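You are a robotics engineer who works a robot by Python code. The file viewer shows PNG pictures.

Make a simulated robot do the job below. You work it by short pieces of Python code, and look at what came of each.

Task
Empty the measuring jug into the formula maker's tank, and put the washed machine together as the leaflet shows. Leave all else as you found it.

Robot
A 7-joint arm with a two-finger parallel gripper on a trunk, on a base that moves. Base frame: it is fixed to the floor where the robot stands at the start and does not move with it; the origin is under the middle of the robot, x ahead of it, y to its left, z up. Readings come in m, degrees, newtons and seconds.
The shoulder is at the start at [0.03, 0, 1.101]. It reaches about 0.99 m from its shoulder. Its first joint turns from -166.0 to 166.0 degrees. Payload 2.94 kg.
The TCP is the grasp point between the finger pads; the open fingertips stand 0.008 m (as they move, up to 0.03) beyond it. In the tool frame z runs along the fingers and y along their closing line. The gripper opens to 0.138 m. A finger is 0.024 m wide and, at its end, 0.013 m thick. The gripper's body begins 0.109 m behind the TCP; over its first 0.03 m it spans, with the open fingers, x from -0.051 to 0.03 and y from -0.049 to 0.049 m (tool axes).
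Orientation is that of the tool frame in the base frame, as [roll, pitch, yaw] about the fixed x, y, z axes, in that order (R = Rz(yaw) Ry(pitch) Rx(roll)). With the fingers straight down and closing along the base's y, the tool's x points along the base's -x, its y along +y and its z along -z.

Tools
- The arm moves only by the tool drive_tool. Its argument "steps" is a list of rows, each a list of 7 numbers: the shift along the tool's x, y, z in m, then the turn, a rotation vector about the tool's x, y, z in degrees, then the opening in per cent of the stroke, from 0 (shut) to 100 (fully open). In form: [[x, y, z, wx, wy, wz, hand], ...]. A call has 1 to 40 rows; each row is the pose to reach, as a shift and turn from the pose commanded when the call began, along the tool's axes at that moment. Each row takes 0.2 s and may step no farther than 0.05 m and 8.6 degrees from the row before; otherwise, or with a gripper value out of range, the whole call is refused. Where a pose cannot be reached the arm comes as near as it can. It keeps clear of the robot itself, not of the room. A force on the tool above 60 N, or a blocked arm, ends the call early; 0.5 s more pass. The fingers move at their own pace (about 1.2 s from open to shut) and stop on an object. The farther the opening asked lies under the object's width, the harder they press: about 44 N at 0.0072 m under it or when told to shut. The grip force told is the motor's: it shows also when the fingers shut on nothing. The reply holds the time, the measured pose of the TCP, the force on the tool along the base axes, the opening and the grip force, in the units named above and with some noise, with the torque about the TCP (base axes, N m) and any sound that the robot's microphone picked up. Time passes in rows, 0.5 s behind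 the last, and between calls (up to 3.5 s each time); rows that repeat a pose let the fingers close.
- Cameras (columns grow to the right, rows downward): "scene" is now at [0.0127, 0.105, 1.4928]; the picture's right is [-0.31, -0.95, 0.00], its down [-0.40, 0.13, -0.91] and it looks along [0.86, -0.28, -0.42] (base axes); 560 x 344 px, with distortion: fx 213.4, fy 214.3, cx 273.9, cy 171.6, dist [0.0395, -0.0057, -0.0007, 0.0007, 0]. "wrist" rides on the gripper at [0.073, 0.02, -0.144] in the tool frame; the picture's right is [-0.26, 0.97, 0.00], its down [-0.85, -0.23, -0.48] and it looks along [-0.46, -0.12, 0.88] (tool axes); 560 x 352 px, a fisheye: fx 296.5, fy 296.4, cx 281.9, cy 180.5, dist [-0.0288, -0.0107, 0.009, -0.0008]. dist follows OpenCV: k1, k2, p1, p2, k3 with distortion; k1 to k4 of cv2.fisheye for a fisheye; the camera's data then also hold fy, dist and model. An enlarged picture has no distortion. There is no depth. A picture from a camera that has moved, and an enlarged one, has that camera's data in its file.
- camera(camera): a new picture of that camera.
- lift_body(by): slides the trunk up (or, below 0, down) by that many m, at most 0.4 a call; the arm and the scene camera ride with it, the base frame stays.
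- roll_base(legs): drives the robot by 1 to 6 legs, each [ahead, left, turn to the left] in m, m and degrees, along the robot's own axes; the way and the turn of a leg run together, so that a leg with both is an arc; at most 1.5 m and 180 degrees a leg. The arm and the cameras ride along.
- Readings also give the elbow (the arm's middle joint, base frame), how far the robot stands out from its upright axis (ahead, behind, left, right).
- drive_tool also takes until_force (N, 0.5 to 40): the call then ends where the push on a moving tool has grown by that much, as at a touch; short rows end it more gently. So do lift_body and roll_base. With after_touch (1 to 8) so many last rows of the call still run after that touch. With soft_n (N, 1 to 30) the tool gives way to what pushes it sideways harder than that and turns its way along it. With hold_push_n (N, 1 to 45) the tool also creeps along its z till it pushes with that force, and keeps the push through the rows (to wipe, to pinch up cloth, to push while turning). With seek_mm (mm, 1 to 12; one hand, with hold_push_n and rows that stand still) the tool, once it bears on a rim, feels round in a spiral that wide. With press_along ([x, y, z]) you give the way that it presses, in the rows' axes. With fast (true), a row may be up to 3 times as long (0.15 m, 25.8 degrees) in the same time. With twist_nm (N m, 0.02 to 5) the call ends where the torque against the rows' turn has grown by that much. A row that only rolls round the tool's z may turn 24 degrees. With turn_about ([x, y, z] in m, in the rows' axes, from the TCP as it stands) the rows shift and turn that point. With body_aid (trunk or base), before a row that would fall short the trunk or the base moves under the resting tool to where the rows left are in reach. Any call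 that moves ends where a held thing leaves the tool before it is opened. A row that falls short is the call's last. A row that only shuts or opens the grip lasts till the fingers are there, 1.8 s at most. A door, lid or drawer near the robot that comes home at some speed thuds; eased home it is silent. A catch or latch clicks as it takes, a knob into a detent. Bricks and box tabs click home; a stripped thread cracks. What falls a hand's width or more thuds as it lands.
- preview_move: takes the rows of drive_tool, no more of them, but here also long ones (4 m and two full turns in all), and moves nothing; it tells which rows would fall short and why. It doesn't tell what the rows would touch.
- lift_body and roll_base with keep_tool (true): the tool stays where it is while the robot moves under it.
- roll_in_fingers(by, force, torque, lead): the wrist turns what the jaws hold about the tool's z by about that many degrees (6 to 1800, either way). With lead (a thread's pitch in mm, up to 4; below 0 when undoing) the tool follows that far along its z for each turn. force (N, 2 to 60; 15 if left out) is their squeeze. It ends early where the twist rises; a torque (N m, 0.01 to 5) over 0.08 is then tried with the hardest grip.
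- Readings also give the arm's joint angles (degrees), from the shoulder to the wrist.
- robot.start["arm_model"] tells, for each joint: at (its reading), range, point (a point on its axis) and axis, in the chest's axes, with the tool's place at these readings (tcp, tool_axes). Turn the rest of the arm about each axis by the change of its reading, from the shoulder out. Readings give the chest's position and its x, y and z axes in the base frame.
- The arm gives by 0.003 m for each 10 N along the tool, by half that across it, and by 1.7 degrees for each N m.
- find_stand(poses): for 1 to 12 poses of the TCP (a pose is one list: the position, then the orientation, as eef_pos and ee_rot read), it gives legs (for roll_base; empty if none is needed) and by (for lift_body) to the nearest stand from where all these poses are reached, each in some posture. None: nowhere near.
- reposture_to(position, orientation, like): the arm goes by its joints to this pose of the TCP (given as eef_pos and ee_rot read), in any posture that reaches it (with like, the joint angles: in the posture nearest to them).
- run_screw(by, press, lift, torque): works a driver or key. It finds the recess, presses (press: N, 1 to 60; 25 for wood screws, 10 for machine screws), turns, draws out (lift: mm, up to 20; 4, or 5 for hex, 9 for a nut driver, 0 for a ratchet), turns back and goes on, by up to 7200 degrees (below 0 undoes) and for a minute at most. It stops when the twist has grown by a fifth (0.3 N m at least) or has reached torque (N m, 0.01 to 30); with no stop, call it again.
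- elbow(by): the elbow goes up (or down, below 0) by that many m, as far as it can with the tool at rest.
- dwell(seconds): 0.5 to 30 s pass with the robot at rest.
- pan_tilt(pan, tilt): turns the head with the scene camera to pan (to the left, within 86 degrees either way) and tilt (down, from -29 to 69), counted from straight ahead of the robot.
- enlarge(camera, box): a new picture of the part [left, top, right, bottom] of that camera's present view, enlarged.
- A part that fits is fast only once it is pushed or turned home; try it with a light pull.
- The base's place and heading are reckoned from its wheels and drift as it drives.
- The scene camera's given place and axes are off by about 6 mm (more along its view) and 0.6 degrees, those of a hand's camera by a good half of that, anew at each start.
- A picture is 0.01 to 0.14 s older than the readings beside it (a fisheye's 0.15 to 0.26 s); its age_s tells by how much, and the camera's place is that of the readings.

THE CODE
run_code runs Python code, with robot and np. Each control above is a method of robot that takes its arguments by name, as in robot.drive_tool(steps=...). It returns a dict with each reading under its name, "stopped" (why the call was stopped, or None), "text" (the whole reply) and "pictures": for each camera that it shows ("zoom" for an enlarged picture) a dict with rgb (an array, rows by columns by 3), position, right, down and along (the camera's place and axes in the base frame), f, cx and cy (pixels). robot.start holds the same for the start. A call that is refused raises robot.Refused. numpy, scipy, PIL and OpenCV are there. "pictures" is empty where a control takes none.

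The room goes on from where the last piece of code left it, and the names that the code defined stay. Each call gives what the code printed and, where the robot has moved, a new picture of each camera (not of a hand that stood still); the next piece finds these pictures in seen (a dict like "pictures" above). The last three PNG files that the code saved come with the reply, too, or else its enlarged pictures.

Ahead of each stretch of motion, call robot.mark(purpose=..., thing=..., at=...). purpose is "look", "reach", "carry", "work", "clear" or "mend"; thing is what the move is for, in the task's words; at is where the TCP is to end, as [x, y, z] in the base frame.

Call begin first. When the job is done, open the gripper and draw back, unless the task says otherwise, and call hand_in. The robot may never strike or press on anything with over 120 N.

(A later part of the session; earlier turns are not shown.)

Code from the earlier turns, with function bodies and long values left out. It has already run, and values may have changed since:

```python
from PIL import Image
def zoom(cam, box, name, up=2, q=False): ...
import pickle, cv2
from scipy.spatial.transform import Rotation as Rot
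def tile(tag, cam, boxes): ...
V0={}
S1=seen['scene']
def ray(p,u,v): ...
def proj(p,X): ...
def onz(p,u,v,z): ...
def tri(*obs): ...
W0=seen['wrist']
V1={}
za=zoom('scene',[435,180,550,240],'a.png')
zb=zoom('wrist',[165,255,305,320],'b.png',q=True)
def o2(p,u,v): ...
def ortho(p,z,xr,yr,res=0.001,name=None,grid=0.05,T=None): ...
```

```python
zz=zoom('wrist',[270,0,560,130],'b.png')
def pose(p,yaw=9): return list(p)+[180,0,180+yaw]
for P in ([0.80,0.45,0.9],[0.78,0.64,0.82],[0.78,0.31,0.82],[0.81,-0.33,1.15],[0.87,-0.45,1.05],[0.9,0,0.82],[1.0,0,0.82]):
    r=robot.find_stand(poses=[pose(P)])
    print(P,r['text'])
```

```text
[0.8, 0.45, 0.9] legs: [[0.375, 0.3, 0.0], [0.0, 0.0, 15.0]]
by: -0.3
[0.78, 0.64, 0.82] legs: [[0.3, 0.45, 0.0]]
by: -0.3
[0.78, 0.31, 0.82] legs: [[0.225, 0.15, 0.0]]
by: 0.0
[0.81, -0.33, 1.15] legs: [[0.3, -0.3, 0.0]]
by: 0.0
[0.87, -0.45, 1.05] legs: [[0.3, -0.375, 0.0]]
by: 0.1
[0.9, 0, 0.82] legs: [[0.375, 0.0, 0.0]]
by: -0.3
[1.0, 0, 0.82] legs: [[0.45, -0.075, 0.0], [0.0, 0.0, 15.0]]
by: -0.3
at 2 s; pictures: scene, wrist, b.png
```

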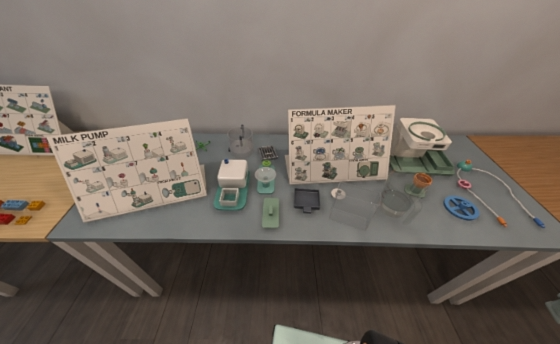

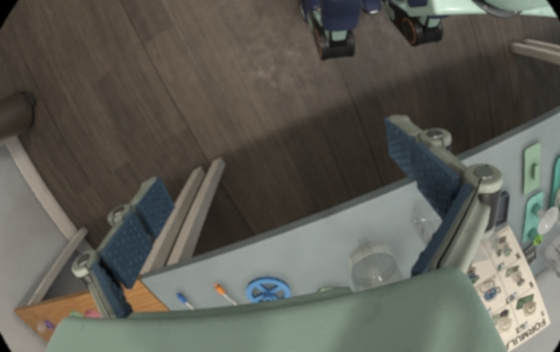

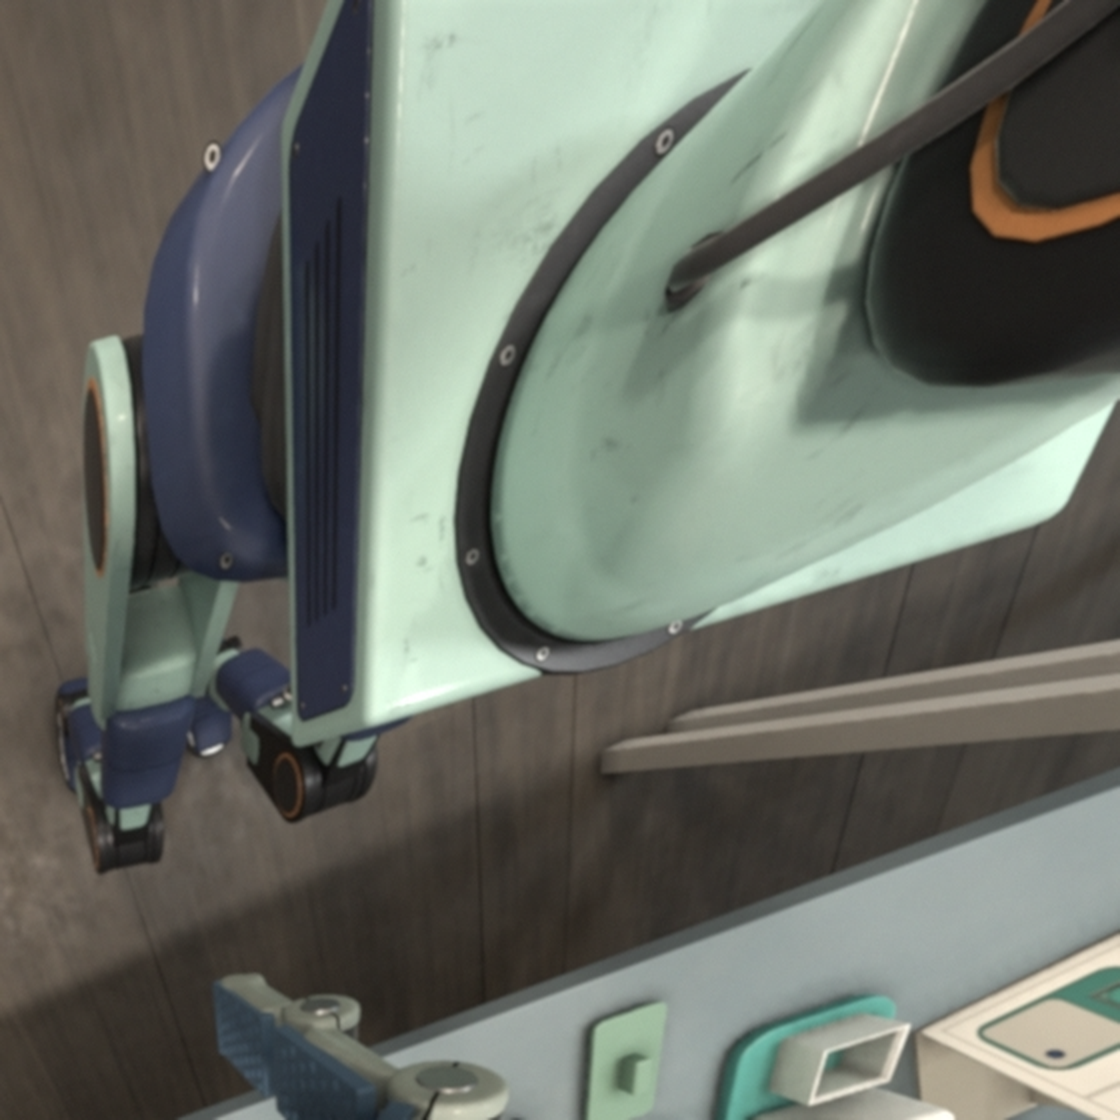

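```python
zs=zoom('scene',[230,300,420,344],None)
X,e=tri(o2(zs,280,578),o2(zz,1058,516)); print('plate FL',X,e)
print('FR',onz(*o2(zz,355,728),X[2]))
for z in (0.35,0.45,0.55): print('knee',onz(*o2(zz,125,868),z),onz(*o2(zz,330,812),z))
for z in (0.7,0.75,0.8): print('hip',onz(*o2(zz,240,580),z),onz(*o2(zz,95,470),z))
AM=robot.start['arm_model']
AT=np.array(AM['at']);PT=np.array(AM['point']);AX=np.array(AM['axis']);AX/=np.linalg.norm(AX,axis=1)[:,None];RG=np.array(AM['range'])
def fk(q):
    R=np.eye(3);t=np.zeros(3);pts=[];axs=[]
    for i in range(7):
        pts.append(R@PT[i]+t);axs.append(R@AX[i])
        Ri=Rot.from_rotvec(AX[i]*np.radians(q[i]-AT[i])).as_matrix()
        t=t+R@(PT[i]-Ri@PT[i]);R=R@Ri
    return R@np.array(AM['tcp'])+t, R@np.array(AM['tool_axes']).T, np.array(pts), np.array(axs)
print(fk(np.zeros(7)))
def save(p,name,up=2):
    im=Image.fromarray(p['rgb']); im.resize((im.width*up,im.height*up),Image.LANCZOS).save(name)
def enh(rgb,gain=3,s=25):
    f=rgb.astype(np.float32); b=cv2.GaussianBlur(f,(0,0),s)
    return np.clip(128+(cv2.GaussianBlur(f,(0,0),0.6)-b)*gain+(b-b.mean())*0.6,0,255).astype(np.uint8)
def save(p,name,up=2,gain=None):
    im=Image.fromarray(p['rgb'] if gain is None else enh(p['rgb'],gain)); im.resize((im.width*up,im.height*up),Image.LANCZOS).save(name)
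save(V0['jug'],'a.png',gain=3);save(V1['jug'],'b.png',gain=3)
Wjug=zoom('wrist',[335,235,420,305],None); save(Wjug,'c.png',gain=3)
```

```text
plate FL [0.0947 0.1594 0.9485] [0.002, 0.002]
FR [ 0.0955 -0.1137  0.9485]
knee [ 0.1993 -0.1376  0.35  ] [0.2038 0.1784 0.35  ]
knee [ 0.1872 -0.1529  0.45  ] [0.1912 0.1277 0.45  ]
knee [ 0.1752 -0.1683  0.55  ] [0.1787 0.0771 0.55  ]
hip [-0.0238 -0.0688  0.7   ] [-0.1116 -0.1668  0.7   ]
hip [-0.0133 -0.0877  0.75  ] [-0.0929 -0.1767  0.75  ]
hip [-0.0027 -0.1066  0.8   ] [-0.0743 -0.1866  0.8   ]
(array([ 0.03  , -0.0001,  0.982 ]), array([[ 1.    , -0.0001,  0.0001],
       [ 0.0001,  1.    , -0.0001],
       [-0.0001,  0.0001,  1.    ]]), array([[ 0.03  ,  0.    , -0.14  ],
       [ 0.03  ,  0.    ,  0.    ],
       [ 0.03  , -0.    ,  0.108 ],
       [ 0.0642, -0.    ,  0.36  ],
       [ 0.0299, -0.0001,  0.472 ],
       [ 0.0299, -0.0001,  0.71  ],
       [ 0.0299, -0.0001,  0.78  ]]), array([[ 0.    ,  0.    , -1.    ],
       [-0.0001,  1.    ,  0.    ],
       [ 0.0001, -0.    ,  1.    ],
       [-0.    ,  1.    ,  0.0001],
       [ 0.0002, -0.0001,  1.    ],
       [-0.    ,  1.    ,  0.0001],
       [ 0.0001, -0.0001,  1.    ]]))
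at 2 s; pictures: a.png, b.png, c.png
```

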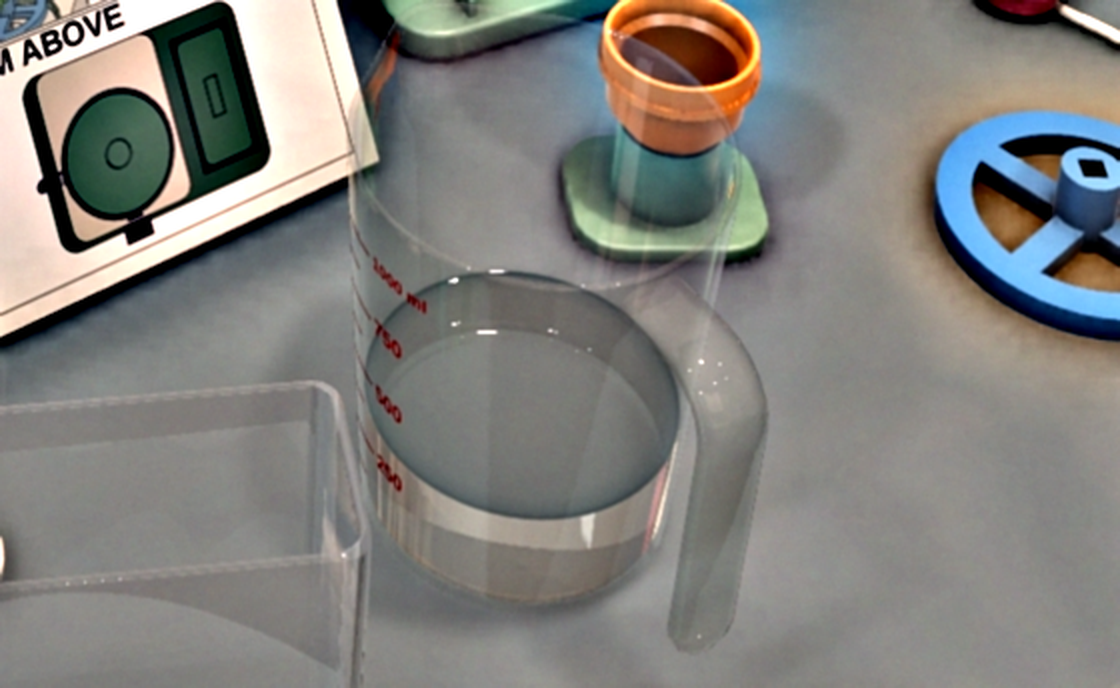

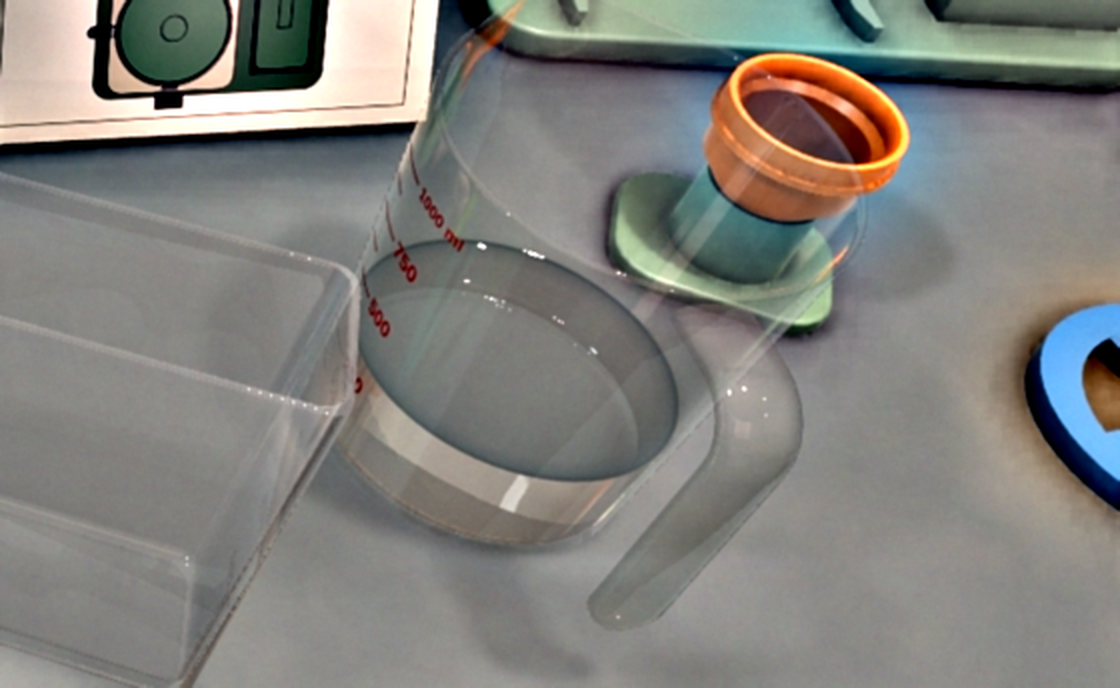

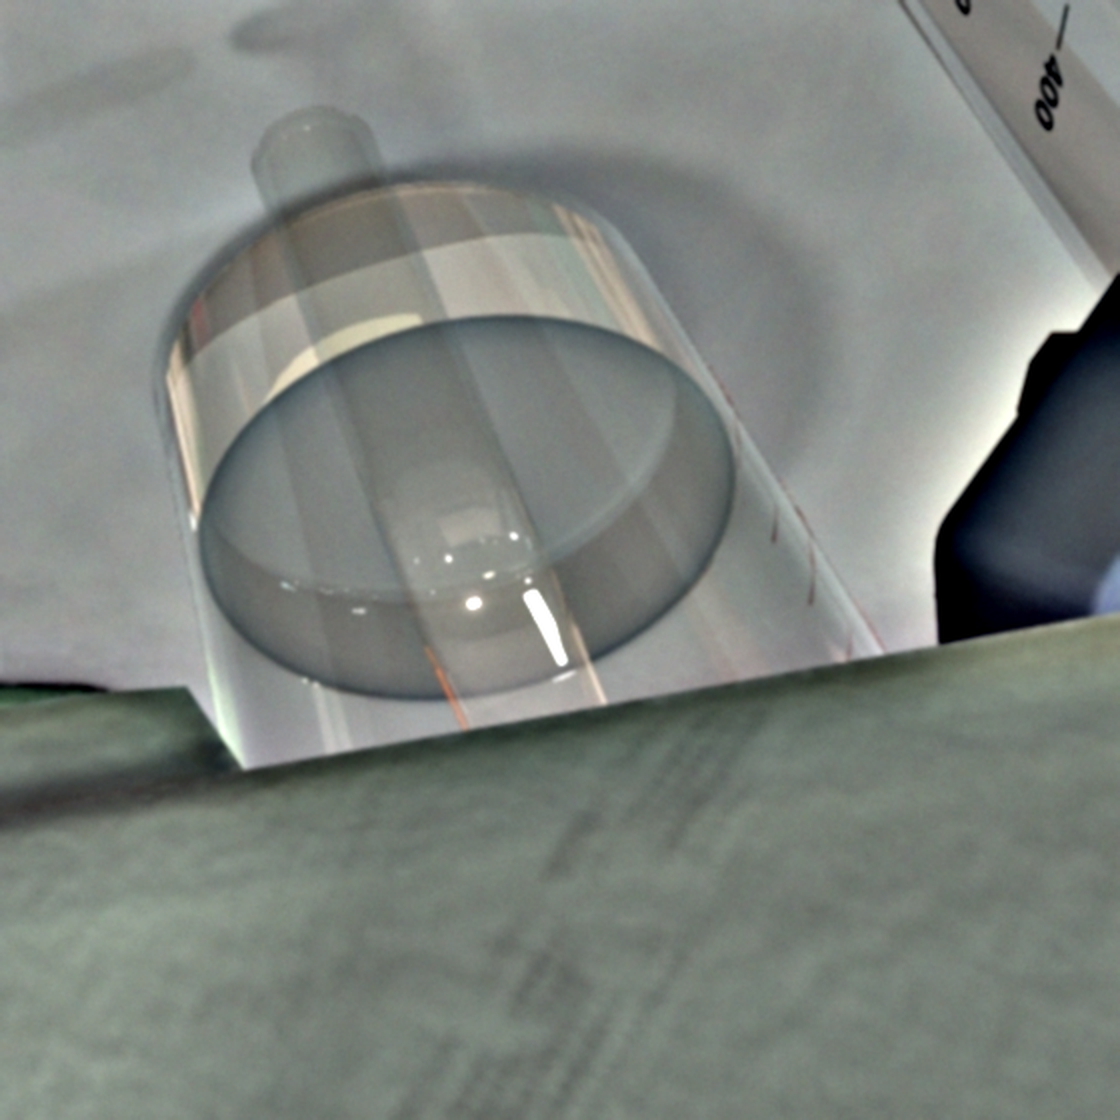

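```python
def zavg(cam,box,n=4):
    ps=[robot.enlarge(camera=cam,box=box)['pictures']['zoom'] for _ in range(n)]
    p=dict(ps[0]); p['rgbf']=np.mean([q['rgb'].astype(np.float32) for q in ps],0); p['rgb']=np.round(p['rgbf']).astype(np.uint8)
    return p
V1['jugtop']=zavg('scene',[380,165,432,200]); save(V1['jugtop'],'a.png',gain=4)
V1['tank']=zavg('scene',[324,180,388,232]); save(V1['tank'],'b.png',gain=4)
save(V0['tank'],'c.png',gain=4)
print(robot.camera(camera='scene')['text'][:200])
```

```text
taken
at 2 s; pictures: a.png, b.png, c.png
```

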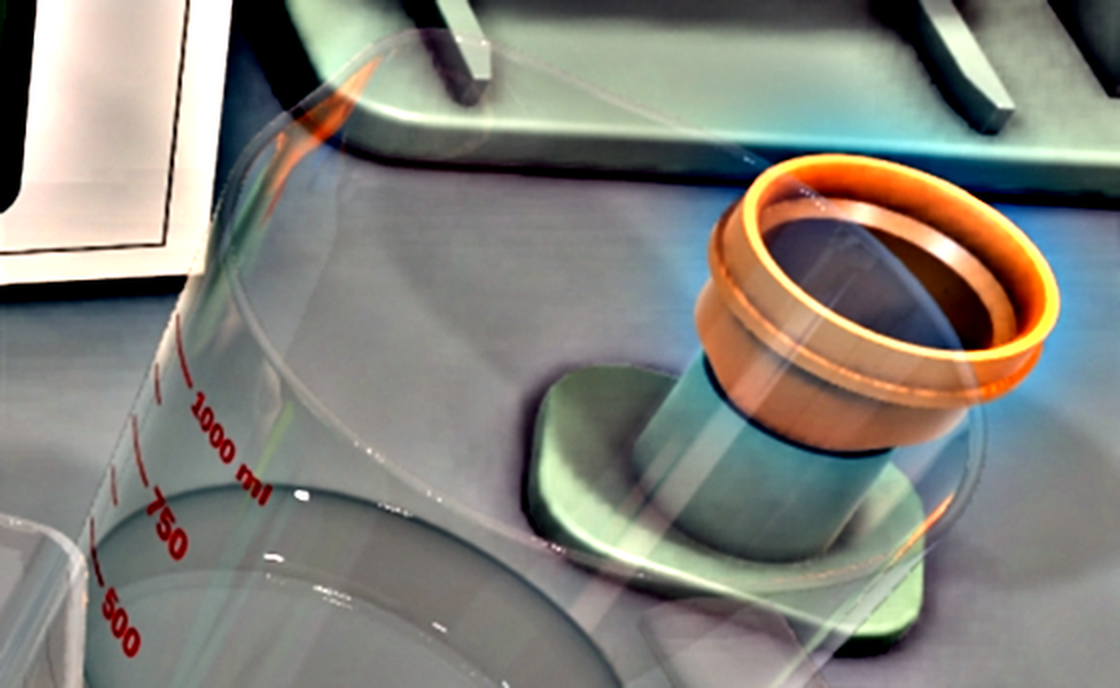

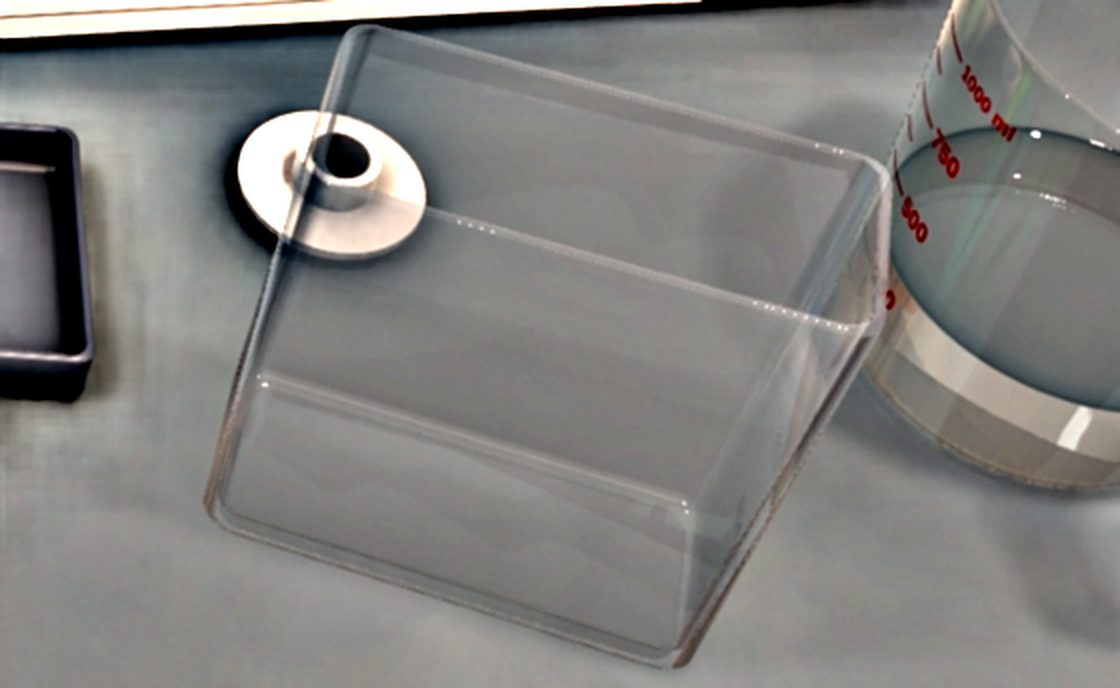

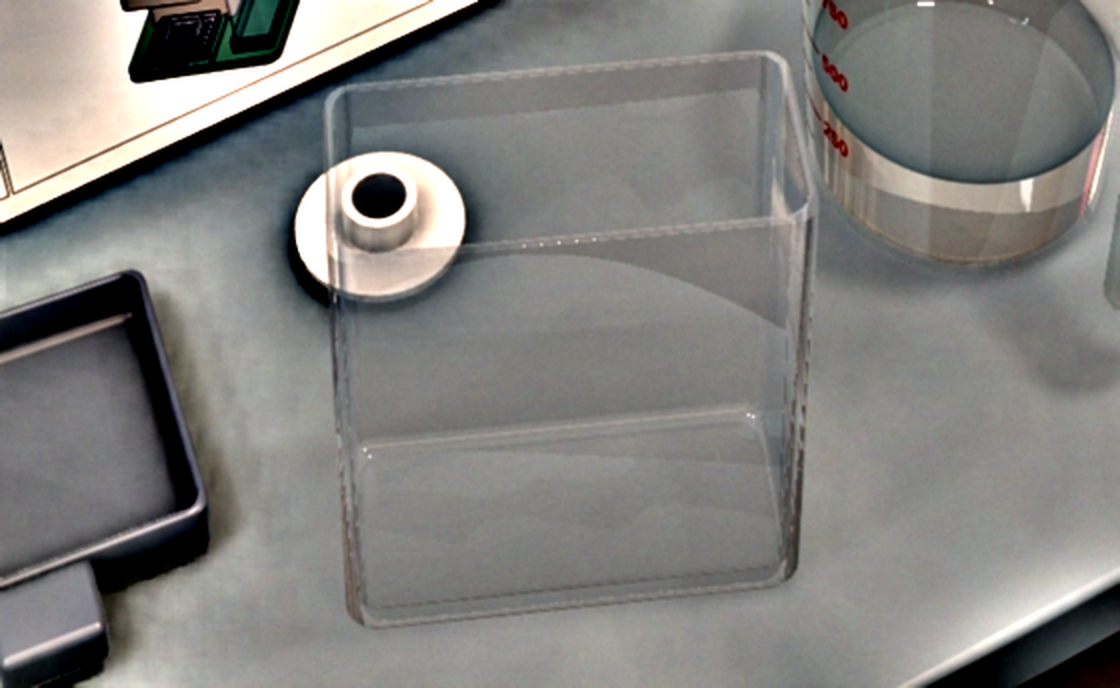

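```python
from scipy.optimize import least_squares
def pts_z(p,pts,z): return np.array([onz(*o2(p,u,v),z) for u,v in pts])
def circ2(P):
    A=np.c_[2*P[:,0],2*P[:,1],np.ones(len(P))]; s=np.linalg.lstsq(A,(P[:,:2]**2).sum(1),rcond=None)[0]
    r=np.sqrt(s[2]+s[0]**2+s[1]**2); return np.array([s[0],s[1],r,np.std(np.linalg.norm(P[:,:2]-s[:2],axis=1)-r)])
wat=[(V0['jug'],[(367,365),(400,300),(490,270),(600,300),(678,400),(650,480),(550,518),(440,490),(385,430)]),(V1['jug'],[(365,275),(470,240),(600,290),(677,400),(650,462),(570,481),(450,445),(370,360)]),(Wjug,[(199,540),(250,420),(400,327),(520,315),(660,355),(735,470),(690,590),(560,675),(430,700),(290,670)])]
for z in (0.82,0.83,0.84,0.85):
    print(z,[circ2(pts_z(p,q,z)) for p,q in wat])
rim=[(222,235),(240,310),(290,385),(370,452),(440,500),(555,547),(700,585),(800,590),(900,565),(960,505),(985,440),(965,365),(900,270),(820,200)]
for z in (0.95,0.96,0.97,0.98):
    print(z,circ2(pts_z(V1['jugtop'],rim,z)),pts_z(V1['jugtop'],[(380,45),(420,28),(480,35)],z))
print('bottom',circ2(pts_z(Wjug,[(158,370),(200,280),(300,205),(430,179),(560,198),(615,230)],0.80)))
print('handle bottom',tri(o2(V1['jug'],622,607),o2(V0['jug'],697,630),o2(Wjug,312,148)))
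print('handle bend',tri(o2(V1['jug'],755,410),o2(V0['jug'],728,400),o2(Wjug,462,545)))
# tank
print(pts_z(V1['tank'],[(195,522),(690,674)],0.80),pts_z(V0['tank'],[(348,630),(800,582)],0.80))
for z in (0.93,0.94,0.95,0.96):
    print(z,pts_z(V1['tank'],[(305,172),(885,338),(890,162),(352,18)],z).round(4).tolist())
```

```text
0.82 [array([ 0.566 , -0.1996,  0.05  ,  0.001 ]), array([ 0.5667, -0.2086,  0.0501,  0.0007]), array([ 0.5742, -0.2032,  0.0506,  0.0003])]
0.83 [array([ 0.5578, -0.1951,  0.0493,  0.0009]), array([ 0.5579, -0.2031,  0.0493,  0.0007]), array([ 0.5629, -0.2049,  0.0495,  0.0003])]
0.84 [array([ 0.5496, -0.1906,  0.0485,  0.0009]), array([ 0.5491, -0.1975,  0.0485,  0.0007]), array([ 0.5515, -0.2065,  0.0483,  0.0003])]
0.85 [array([ 0.5414, -0.1861,  0.0478,  0.0009]), array([ 0.5404, -0.1919,  0.0477,  0.0007]), array([ 0.5401, -0.2082,  0.0471,  0.0003])]
0.95 [ 0.5388 -0.1902  0.0565  0.0006] [[ 0.6004 -0.1702  0.95  ]
 [ 0.6061 -0.178   0.95  ]
 [ 0.606  -0.1879  0.95  ]]
0.96 [ 0.5283 -0.1835  0.0554  0.0005] [[ 0.5887 -0.1639  0.96  ]
 [ 0.5943 -0.1716  0.96  ]
 [ 0.5942 -0.1813  0.96  ]]
0.97 [ 0.5178 -0.1769  0.0543  0.0005] [[ 0.577  -0.1577  0.97  ]
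 [ 0.5825 -0.1652  0.97  ]
 [ 0.5824 -0.1747  0.97  ]]
0.98 [ 0.5074 -0.1702  0.0532  0.0005] [[ 0.5653 -0.1514  0.98  ]
 [ 0.5707 -0.1588  0.98  ]
 [ 0.5707 -0.1681  0.98  ]]
bottom [ 0.5552 -0.2063  0.0486  0.0004]
handle bottom (array([ 0.474 , -0.218 ,  0.8174]), [0.0038, 0.0061, 0.0042])
handle bend (array([ 0.477 , -0.2182,  0.9085]), [0.0035, 0.0058, 0.0023])
[[ 0.4524  0.0319  0.8   ]
 [ 0.4283 -0.0936  0.8   ]] [[ 0.4538  0.037   0.8   ]
 [ 0.4281 -0.0862  0.8   ]]
0.93 [[0.4676, 0.0286, 0.93], [0.4406, -0.1002, 0.93], [0.495, -0.1103, 0.93], [0.5207, 0.0154, 0.93]]
0.94 [[0.4589, 0.0309, 0.94], [0.4324, -0.0954, 0.94], [0.4858, -0.1054, 0.94], [0.511, 0.0179, 0.94]]
0.95 [[0.4501, 0.0332, 0.95], [0.4242, -0.0907, 0.95], [0.4765, -0.1005, 0.95], [0.5013, 0.0205, 0.95]]
0.96 [[0.4414, 0.0355, 0.96], [0.416, -0.086, 0.96], [0.4673, -0.0956, 0.96], [0.4916, 0.023, 0.96]]
at 2 s; pictures: none, as the robot has not moved
```

```python
import os
from scipy.spatial.transform import Slerp
R0=np.diag([-1.,1,-1])
def Rz(a): return Rot.from_euler('z',a,degrees=True).as_matrix()
def Ry(a): return Rot.from_euler('y',a,degrees=True).as_matrix()
def Rx(a): return Rot.from_euler('x',a,degrees=True).as_matrix()
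def toolR(yaw,th=0,roll=0): return Rz(yaw)@Ry(-th)@R0@Rz(roll)
ST={'last':robot.start,'hand':100.}
def upd(r):
    if 'eef_pos' in r: ST['last']=r
    return r
def cur():
    r=ST['last']; return np.array(r['eef_pos'],float), Rot.from_euler('xyz',r['ee_rot'],degrees=True).as_matrix()
def rep(r=None):
    r=r or ST['last']
    keys=['clock','stopped','eef_pos','ee_rot','contact_force','wrist_torque','opening','finger_force','joint angles','elbow','robot x, y, heading','chest position']
    print(' | '.join('%s %s'%(k,np.array(r[k]).tolist()) for k in keys if k in r))
    ex=[k for k in r if k not in keys+['text','pictures','trunk travel left (down, up)','stands out','chest axes','head pan, tilt']]
    for k in ex: print('   ',k,r[k])
def pct(w): return float(np.clip(w/0.138*100,0,100))
def dense(wps,blend=0.04):
    # wps: list of (p,R,hand); returns dense samples with rounded corners
    P=np.array([w[0] for w in wps],float);H=np.array([w[2] for w in wps],float)
    RR=Rot.from_matrix([w[1] for w in wps]);n=len(wps)
    L=np.array([max(np.linalg.norm(P[i+1]-P[i]),(RR[i].inv()*RR[i+1]).magnitude()*0.25,1e-4) for i in range(n-1)])
    sl=Slerp(np.arange(n),RR)
    bl=np.broadcast_to(blend,(max(n-2,0),)) if n>2 else []
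    lin=lambda t:np.array([np.interp(t,np.arange(n),P[:,k]) for k in range(3)])
    out=[];t0=0
    for i in range(1,n):
        if i<n-1:
            a=min(bl[i-1]/L[i-1],0.5);b=min(bl[i-1]/L[i],0.5)
        else: a=b=0
        for t in np.linspace(t0,i-a,40): out.append((lin(t),sl(min(t,n-1)),np.interp(t,np.arange(n),H)))
        if a>0:
            A,B,C=lin(i-a),P[i],lin(i+b); ra=(RR[i].inv()*sl(i-a)).as_rotvec(); rc=(RR[i].inv()*sl(i+b)).as_rotvec()
            ha,hc=np.interp([i-a,i+b],np.arange(n),H)
            for u in np.linspace(0,1,30)[1:-1]:
                out.append(((1-u)**2*A+2*u*(1-u)*B+u*u*C, RR[i]*Rot.from_rotvec((1-u)**2*ra+u*u*rc),(1-u)**2*ha+2*u*(1-u)*H[i]+u*u*hc))
        t0=i+b
    return out
def timed(D,v=0.2,w=38,ramp=0.5):
    P=np.array([d[0] for d in D]);RR=Rot.concatenate([d[1] for d in D]);H=np.array([d[2] for d in D])
    dt=np.maximum(np.maximum(np.linalg.norm(np.diff(P,axis=0),axis=1)/v,np.degrees((RR[:-1].inv()*RR[1:]).magnitude())/w),1e-7)
    s=np.r_[0,np.cumsum(dt)];S=s[-1]
    ramp=min(ramp,max(S,0.01)); N=max(int(np.ceil((S+ramp)/0.2)),1);T=N*0.2
    tt=np.linspace(0,T,2001);vel=np.minimum(1,np.minimum(tt,T-tt)/ramp);pos=np.cumsum(vel);pos=pos/pos[-1]*S
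    ss=np.clip(np.interp(np.arange(1,N+1)*0.2,tt,pos),0,S)
    sl=Slerp(s,RR)
    return [(np.array([np.interp(x,s,P[:,k]) for k in range(3)]),sl(x).as_matrix(),float(np.interp(x,s,H))) for x in ss]
def torows(poses,base=None):
    p0,Rb=base or cur()
    return [[*(Rb.T@(p-p0)).round(5).tolist(),*np.degrees(Rot.from_matrix(Rb.T@R).as_rotvec()).round(3).tolist(),round(float(h),2)] for p,R,h in poses]
def plan(wps,blend=0.04,v=0.2,w=38,ramp=0.5,start=None):
    p,R=(start or cur())[:2];h=ST['hand'] if start is None else start[2];W=[(p,R,h)]
    for x in wps:
        x=tuple(x)+(None,)*(3-len(x))
        p=p if x[0] is None else np.array(x[0],float);R=R if x[1] is None else x[1];h=h if x[2] is None else x[2]
        W.append((p,R,h))
    return timed(dense(W,blend),v,w,ramp)
def run(poses,quiet=False,**kw):
    base=cur()
    for i in range(0,len(poses),40):
        ch=poses[i:i+40]
        r=upd(robot.drive_tool(steps=torows(ch,base),**kw)); ST['hand']=ch[-1][2]; base=ch[-1][:2]
        if r['stopped']: break
    if not quiet: rep(r)
    return r
def go(wps,blend=0.04,v=0.2,w=38,ramp=0.5,**kw): return run(plan(wps,blend,v,w,ramp),**kw)
def grip(h,n=1):
    r=upd(robot.drive_tool(steps=[[0,0,0,0,0,0,h]]*n)); ST['hand']=h; rep(r); return r
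def preview(poses):
    if len(poses)>40: poses=[poses[int(i)] for i in np.linspace(0,len(poses)-1,40).round()]
    r=robot.preview_move(steps=torows(poses)); print(r['text']); return r
def chest():
    r=ST['last']; return np.array(r['chest position'],float),np.array(r['chest axes'],float).T
def ik(p,R,q0,ch=None,it=60):
    c,C=ch or chest(); p=C.T@(np.array(p)-c);R=C.T@R;q=np.array(q0,float)
    for _ in range(it):
        pp,RR,pts,axs=fk(q); e=np.r_[p-pp,0.3*Rot.from_matrix(R@RR.T).as_rotvec()]
        if np.linalg.norm(e)<1e-4: break
        J=np.r_[np.cross(axs,pp-pts).T,0.3*axs.T]
        mid=RG.mean(1);half=(RG[:,1]-RG[:,0])/2; Wt=np.diag(np.clip(1.02-np.abs((q-mid)/half)**6,0.02,1))
        dq=Wt@J.T@np.linalg.solve(J@Wt@J.T+1e-4*np.eye(6),e)
        q=np.clip(q+np.clip(np.degrees(dq),-10,10),RG[:,0],RG[:,1])
    return q,np.linalg.norm(e)
def simq(poses,q=None,ch=None,every=5):
    q=np.array(ST['last']['joint angles']) if q is None else q
    c,C=ch or chest()
    for i,(p,R,h) in enumerate(poses):
        q,e=ik(p,R,q,ch)
        if i%every==0 or i==len(poses)-1: print(i,p.round(3),q.round(0),'err %.4f'%e,'elb',(c+C@fk(q)[2][3]).round(2))
    return q
Rj=toolR(10,65)
pl=plan([([0.43,-0.227,0.95],Rj),([0.555,-0.205,0.89],),([0.555,-0.205,0.93],),([0.45,-0.17,0.98],toolR(75,65)),([0.45,-0.11,1.0],toolR(75,0)),([0.45,-0.08,1.06],toolR(75,-45))])
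print(len(pl)); preview(pl); simq(pl)
print(sorted(os.listdir('.'))[:10])
```

```text
38
every row is in reach
0 [ 0.17  -0.294  1.097] [ 10. -12. -48. 119.  -8.  69. -56.] err 0.0000 elb [-0.03 -0.01  1.46]
5 [ 0.308 -0.258  1.019] [ -22.   -6.  -85.  135.   43.   42. -101.] err 0.0001 elb [ 0.01 -0.04  1.46]
10 [ 0.467 -0.22   0.932] [ -63.  -80. -105.  135.   45.  -10. -135.] err 0.0000 elb [-0.1  -0.33  1.15]
15 [ 0.528 -0.196  0.943] [ -82.  -63. -117.  120.   46.   17. -130.] err 0.0000 elb [ 0.02 -0.33  1.25]
20 [ 0.468 -0.176  0.971] [ -94.  -57. -129.   98.   23.   65. -121.] err 0.0000 elb [ 0.08 -0.31  1.28]
25 [ 0.45  -0.143  0.989] [-105.  -35. -130.  104.    9.   61. -109.] err 0.0000 elb [ 0.11 -0.21  1.38]
30 [ 0.45  -0.109  1.004] [-129.  -19. -136.  109.  -18.   59.  -73.] err 0.0000 elb [ 0.14 -0.09  1.43]
35 [ 0.45  -0.084  1.052] [-155.  -27. -136.  102.  -49.   89.  -40.] err 0.0000 elb [ 0.21 -0.05  1.41]
37 [ 0.45 -0.08  1.06] [-158.  -29. -135.  101.  -53.   95.  -36.] err 0.0000 elb [ 0.22 -0.05  1.4 ]
['.link', '.mark', '.new', '.shown', 'a.png', 'b.png', 'c.png', 'now.json', 'pics', 'printed.txt']
at 2 s; pictures: scene, wrist
```

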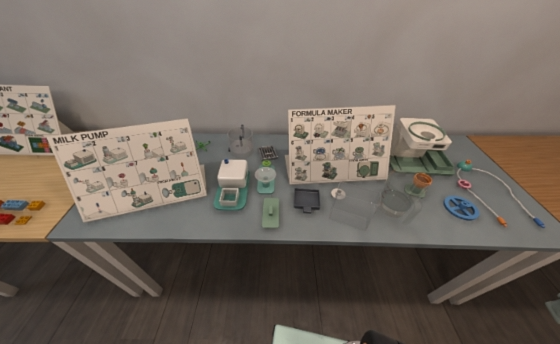

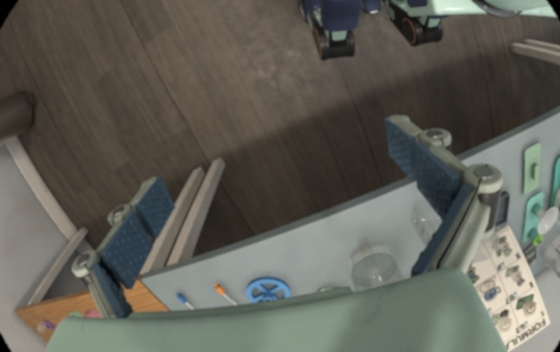

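```python
DB=[]   # calibration pictures
def rec(p,cam,tag):
    r=ST['last']; p['cam']=cam; p['tag']=tag; p['tcp']=cur(); p['stand']=ST.get('stand',0); p['raw']=(np.array(p['position'],float),np.array([p['right'],p['down'],p['along']],float).T); p['q']=r['joint angles']; p['op']=r['opening']; p['head']=r['head pan, tilt']
    return p
def Z(cam,box,tag,n=1,db=True):
    p=zavg(cam,[float(b) for b in box],n); p.pop('rgbf'); rec(p,cam,tag)
    if db: DB.append(p)
    return p
def boxat(cam,X,half,full=None):
    full=full or robot.camera(camera=cam)['pictures'][cam]
    u,v=proj(full,X)[0]; H,W=full['rgb'].shape[:2]
    hx=half;hy=half*(344/560 if cam=='scene' else 1)
    u=np.clip(u,hx,W-hx);v=np.clip(v,hy,H-hy)
    return [u-hx,v-hy,u+hx,v+hy]
def Zat(cam,X,half,tag,n=1,db=True): return Z(cam,boxat(cam,X,half),tag,n,db)
for p in V0.values(): DB.append(rec(p,'scene','s0'))
for p in V1.values(): p.pop('rgbf',None); DB.append(rec(p,'scene','s1'))
for p in (Wjug,zb): DB.append(rec(p,'wrist','w0'))
for b in ([285,104,345,146],[340,102,400,146],[285,142,345,186],[335,140,395,184]): Z('scene',b,'s1')
Z('wrist',[455,220,555,350],'w0')
print(sorted(os.listdir('pics'))[:30])
robot.mark(purpose='look', thing='measuring jug', at=[0.164,-0.296,1.1])
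r=upd(robot.pan_tilt(pan=-35, tilt=45)); print(r['head pan, tilt'])
g=Zat('scene',[0.164,-0.296,1.2],110,'s2',db=False); save(g,'a.png')
```

```text
['000_scene.json', '000_scene.png', '000_wrist.json', '000_wrist.png', '001_scene.json', '001_scene.png', '001_wrist.json', '001_wrist.png', '002_zoom.json', '002_zoom.png', '003_zoom.json', '003_zoom.png', '004_zoom.json', '004_zoom.png', '005_zoom.json', '005_zoom.png', '006_zoom.json', '006_zoom.png', '007_zoom.json', '007_zoom.png', '008_zoom.json', '008_zoom.png', '009_zoom.json', '009_zoom.png', '010_zoom.json', '010_zoom.png', '011_zoom.json', '011_zoom.png', '012_zoom.json', '012_zoom.png']
[9.9, 45.0]
at 3 s; pictures: scene, wrist, a.png
```

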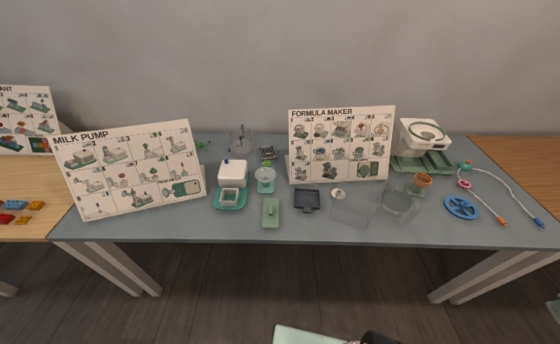

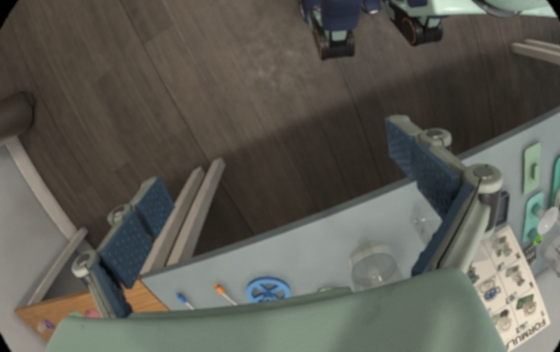

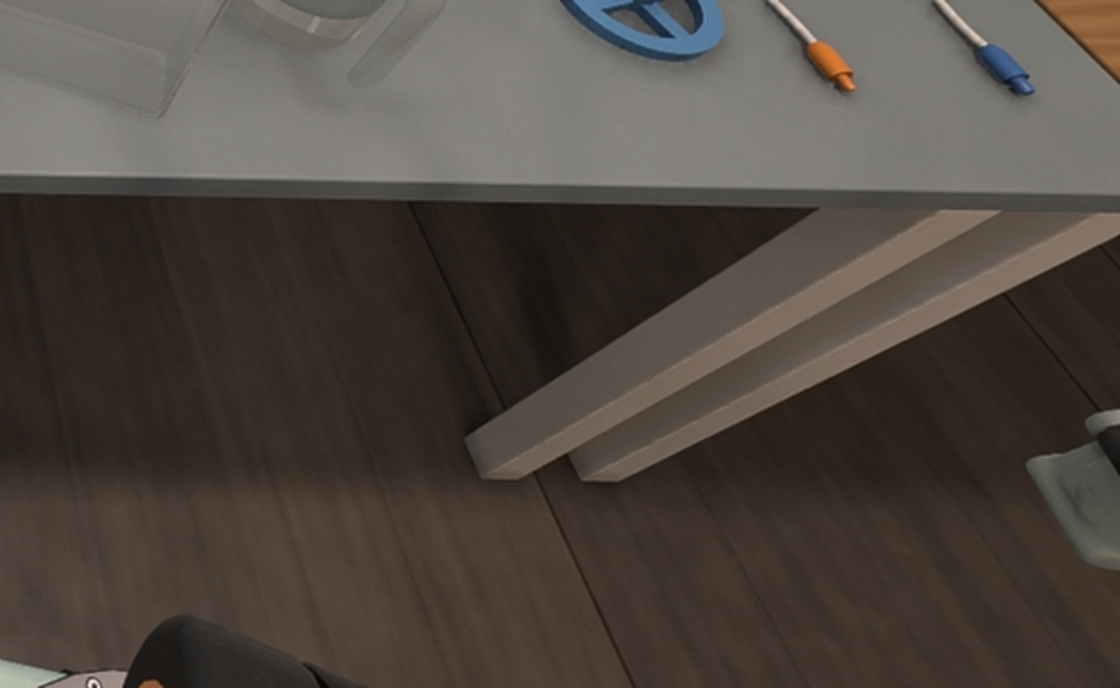

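```python
print(r['text'])
```

```text
clock: 3.1
eef_pos: [0.1641, -0.2957, 1.1]
ee_rot: [179.9, 0.0, -179.9]
contact_force: [0.6, 0.8, -0.5]
wrist_torque: [0.02, -0.04, -0.01]
opening: 0.1378
finger_force: 0.1
joint angles: [10.8, -12.5, -47.6, 118.3, -9.8, 70.5, -54.4]
elbow: [-0.0291, -0.0156, 1.4564]
trunk travel left (down, up): [-0.321, 0.133]
robot x, y, heading: [-0.0022, -0.0023, 0.0]
stands out: [0.283, 0.283, 0.283, 0.388]
chest position: [-0.0001, 0.0011, 1.1013]
chest axes: [[1.0, 0.0, 0.0], [0.0, 1.0, 0.0], [0.0, 0.0, 1.0]]
head pan, tilt: [9.9, 45.0]
cut short: leg 1
at 3 s; pictures: none, as the robot has not moved
```

```python
robot.mark(purpose='reach', thing='measuring jug', at=[0.553,-0.205,0.89])
r=go([([0.33,-0.25,1.01],toolR(6,38))],v=0.18,w=34)
```

```text
clock 5.4 | stopped None | eef_pos [0.3319, -0.2503, 1.0119] | ee_rot [-179.8, 37.9, -174.0] | contact_force [0.3, 0.3, -1.3] | wrist_torque [-0.06, -0.01, -0.04] | opening 0.1378 | finger_force 0.1 | joint angles [-30.7, -10.3, -89.4, 137.1, 45.1, 34.7, -102.0] | elbow [-0.0057, -0.0582, 1.456] | robot x, y, heading [-0.0022, -0.0023, 0.0] | chest position [-0.0001, 0.0012, 1.1012]
    joints allow a turn about the tool's z of [280.0, -170.0]
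at 5 s; pictures: scene, wrist
```

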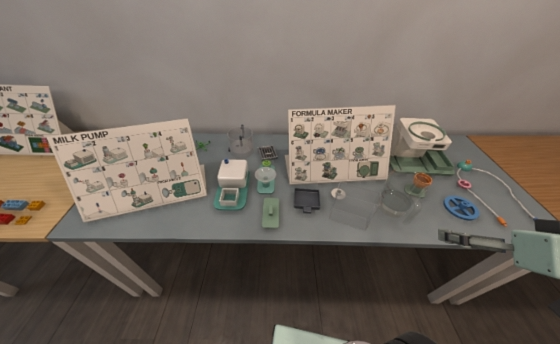

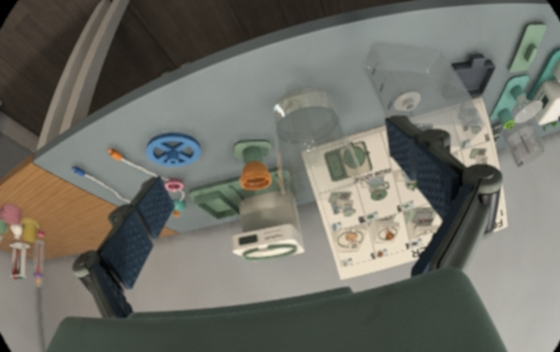

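```python
CAL={'scene':np.zeros(6),'wrist':np.zeros(6)}
STAND={0:np.zeros(3)}   # correction of each stand into the table frame (x,y,yaw)
POSEC={}                # small correction of each picture pose
def campose(p,cal=None,stand=None,posec=None):
    c=(cal or CAL)[p['cam']]; o,R=p['raw']; U,_,Vt=np.linalg.svd(R); R=U@Vt
    o=o+R@c[:3]; R=R@Rot.from_rotvec(c[3:]).as_matrix()
    d=(POSEC if posec is None else posec).get(p['tag'])
    if d is not None: o=o+d[:3]; R=Rot.from_rotvec(d[3:]).as_matrix()@R
    s=(stand or STAND).get(p['stand'],np.zeros(3)); Q=Rz(s[2]); o=Q@o+np.r_[s[:2],0];R=Q@R
    return o,R
def C(p):
    o,R=campose(p); R=R@p.get('Rv',np.eye(3))
    p['position']=o;p['right'],p['down'],p['along']=R.T; return p
def level(p,name=None,size=None,scale=2,gain=None,at=None,up=(0,0,1)):
    p=C(p);H,W=p['rgb'].shape[:2]
    o,d=ray(p,W/2,H/2)
    ca=d@p['along']
    if at is not None: d=np.array(at)-o; d/=np.linalg.norm(d)
    rt=np.cross(d,up);rt/=np.linalg.norm(rt);dn=np.cross(d,rt)
    Rc=np.array([p['right'],p['down'],p['along']]).T;Rw=np.array([rt,dn,d]).T
    f=p['f']*scale/ca**1.5; w,h=size or (int(W*2),int(H*2) if H<400 else 900)
    K=np.array([[p['f'],0,p['cx']],[0,p['f'],p['cy']],[0,0,1]]);Kv=np.array([[f,0,w/2],[0,f,h/2],[0,0,1]])
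    Hm=K@Rc.T@Rw@np.linalg.inv(Kv)
    src=p['rgb'] if gain is None else enh(p['rgb'],gain)
    im=cv2.warpPerspective(np.ascontiguousarray(src),Hm,(w,h),flags=cv2.INTER_CUBIC|cv2.WARP_INVERSE_MAP)
    q={k:p[k] for k in ('cam','tag','tcp','stand','raw','op')};q.update(rgb=im,f=f,cx=w/2,cy=h/2,Rv=p.get('Rv',np.eye(3))@Rc.T@Rw)
    C(q)
    if name: Image.fromarray(im).save(name)
    return q
W1={}
for n,b in dict(jug=[255,75,360,200],tank=[355,30,475,160],mach=[185,160,315,270],wheel=[138,118,208,185],funnel=[222,132,288,198],plug=[65,130,140,200],l1=[300,130,380,210],l2=[320,200,410,285],tray=[440,40,510,110],left=[490,10,560,100],hop=[490,100,560,175]).items():
    W1[n]=Z('wrist',b,'w1',n=2)
Lj=level(W1['jug'],'a.png',gain=2.5);Lm=level(W1['mach'],'b.png');Lt=level(W1['tank'],'c.png',gain=2.5)
```

```text
at 5 s; pictures: a.png, b.png, c.png
```

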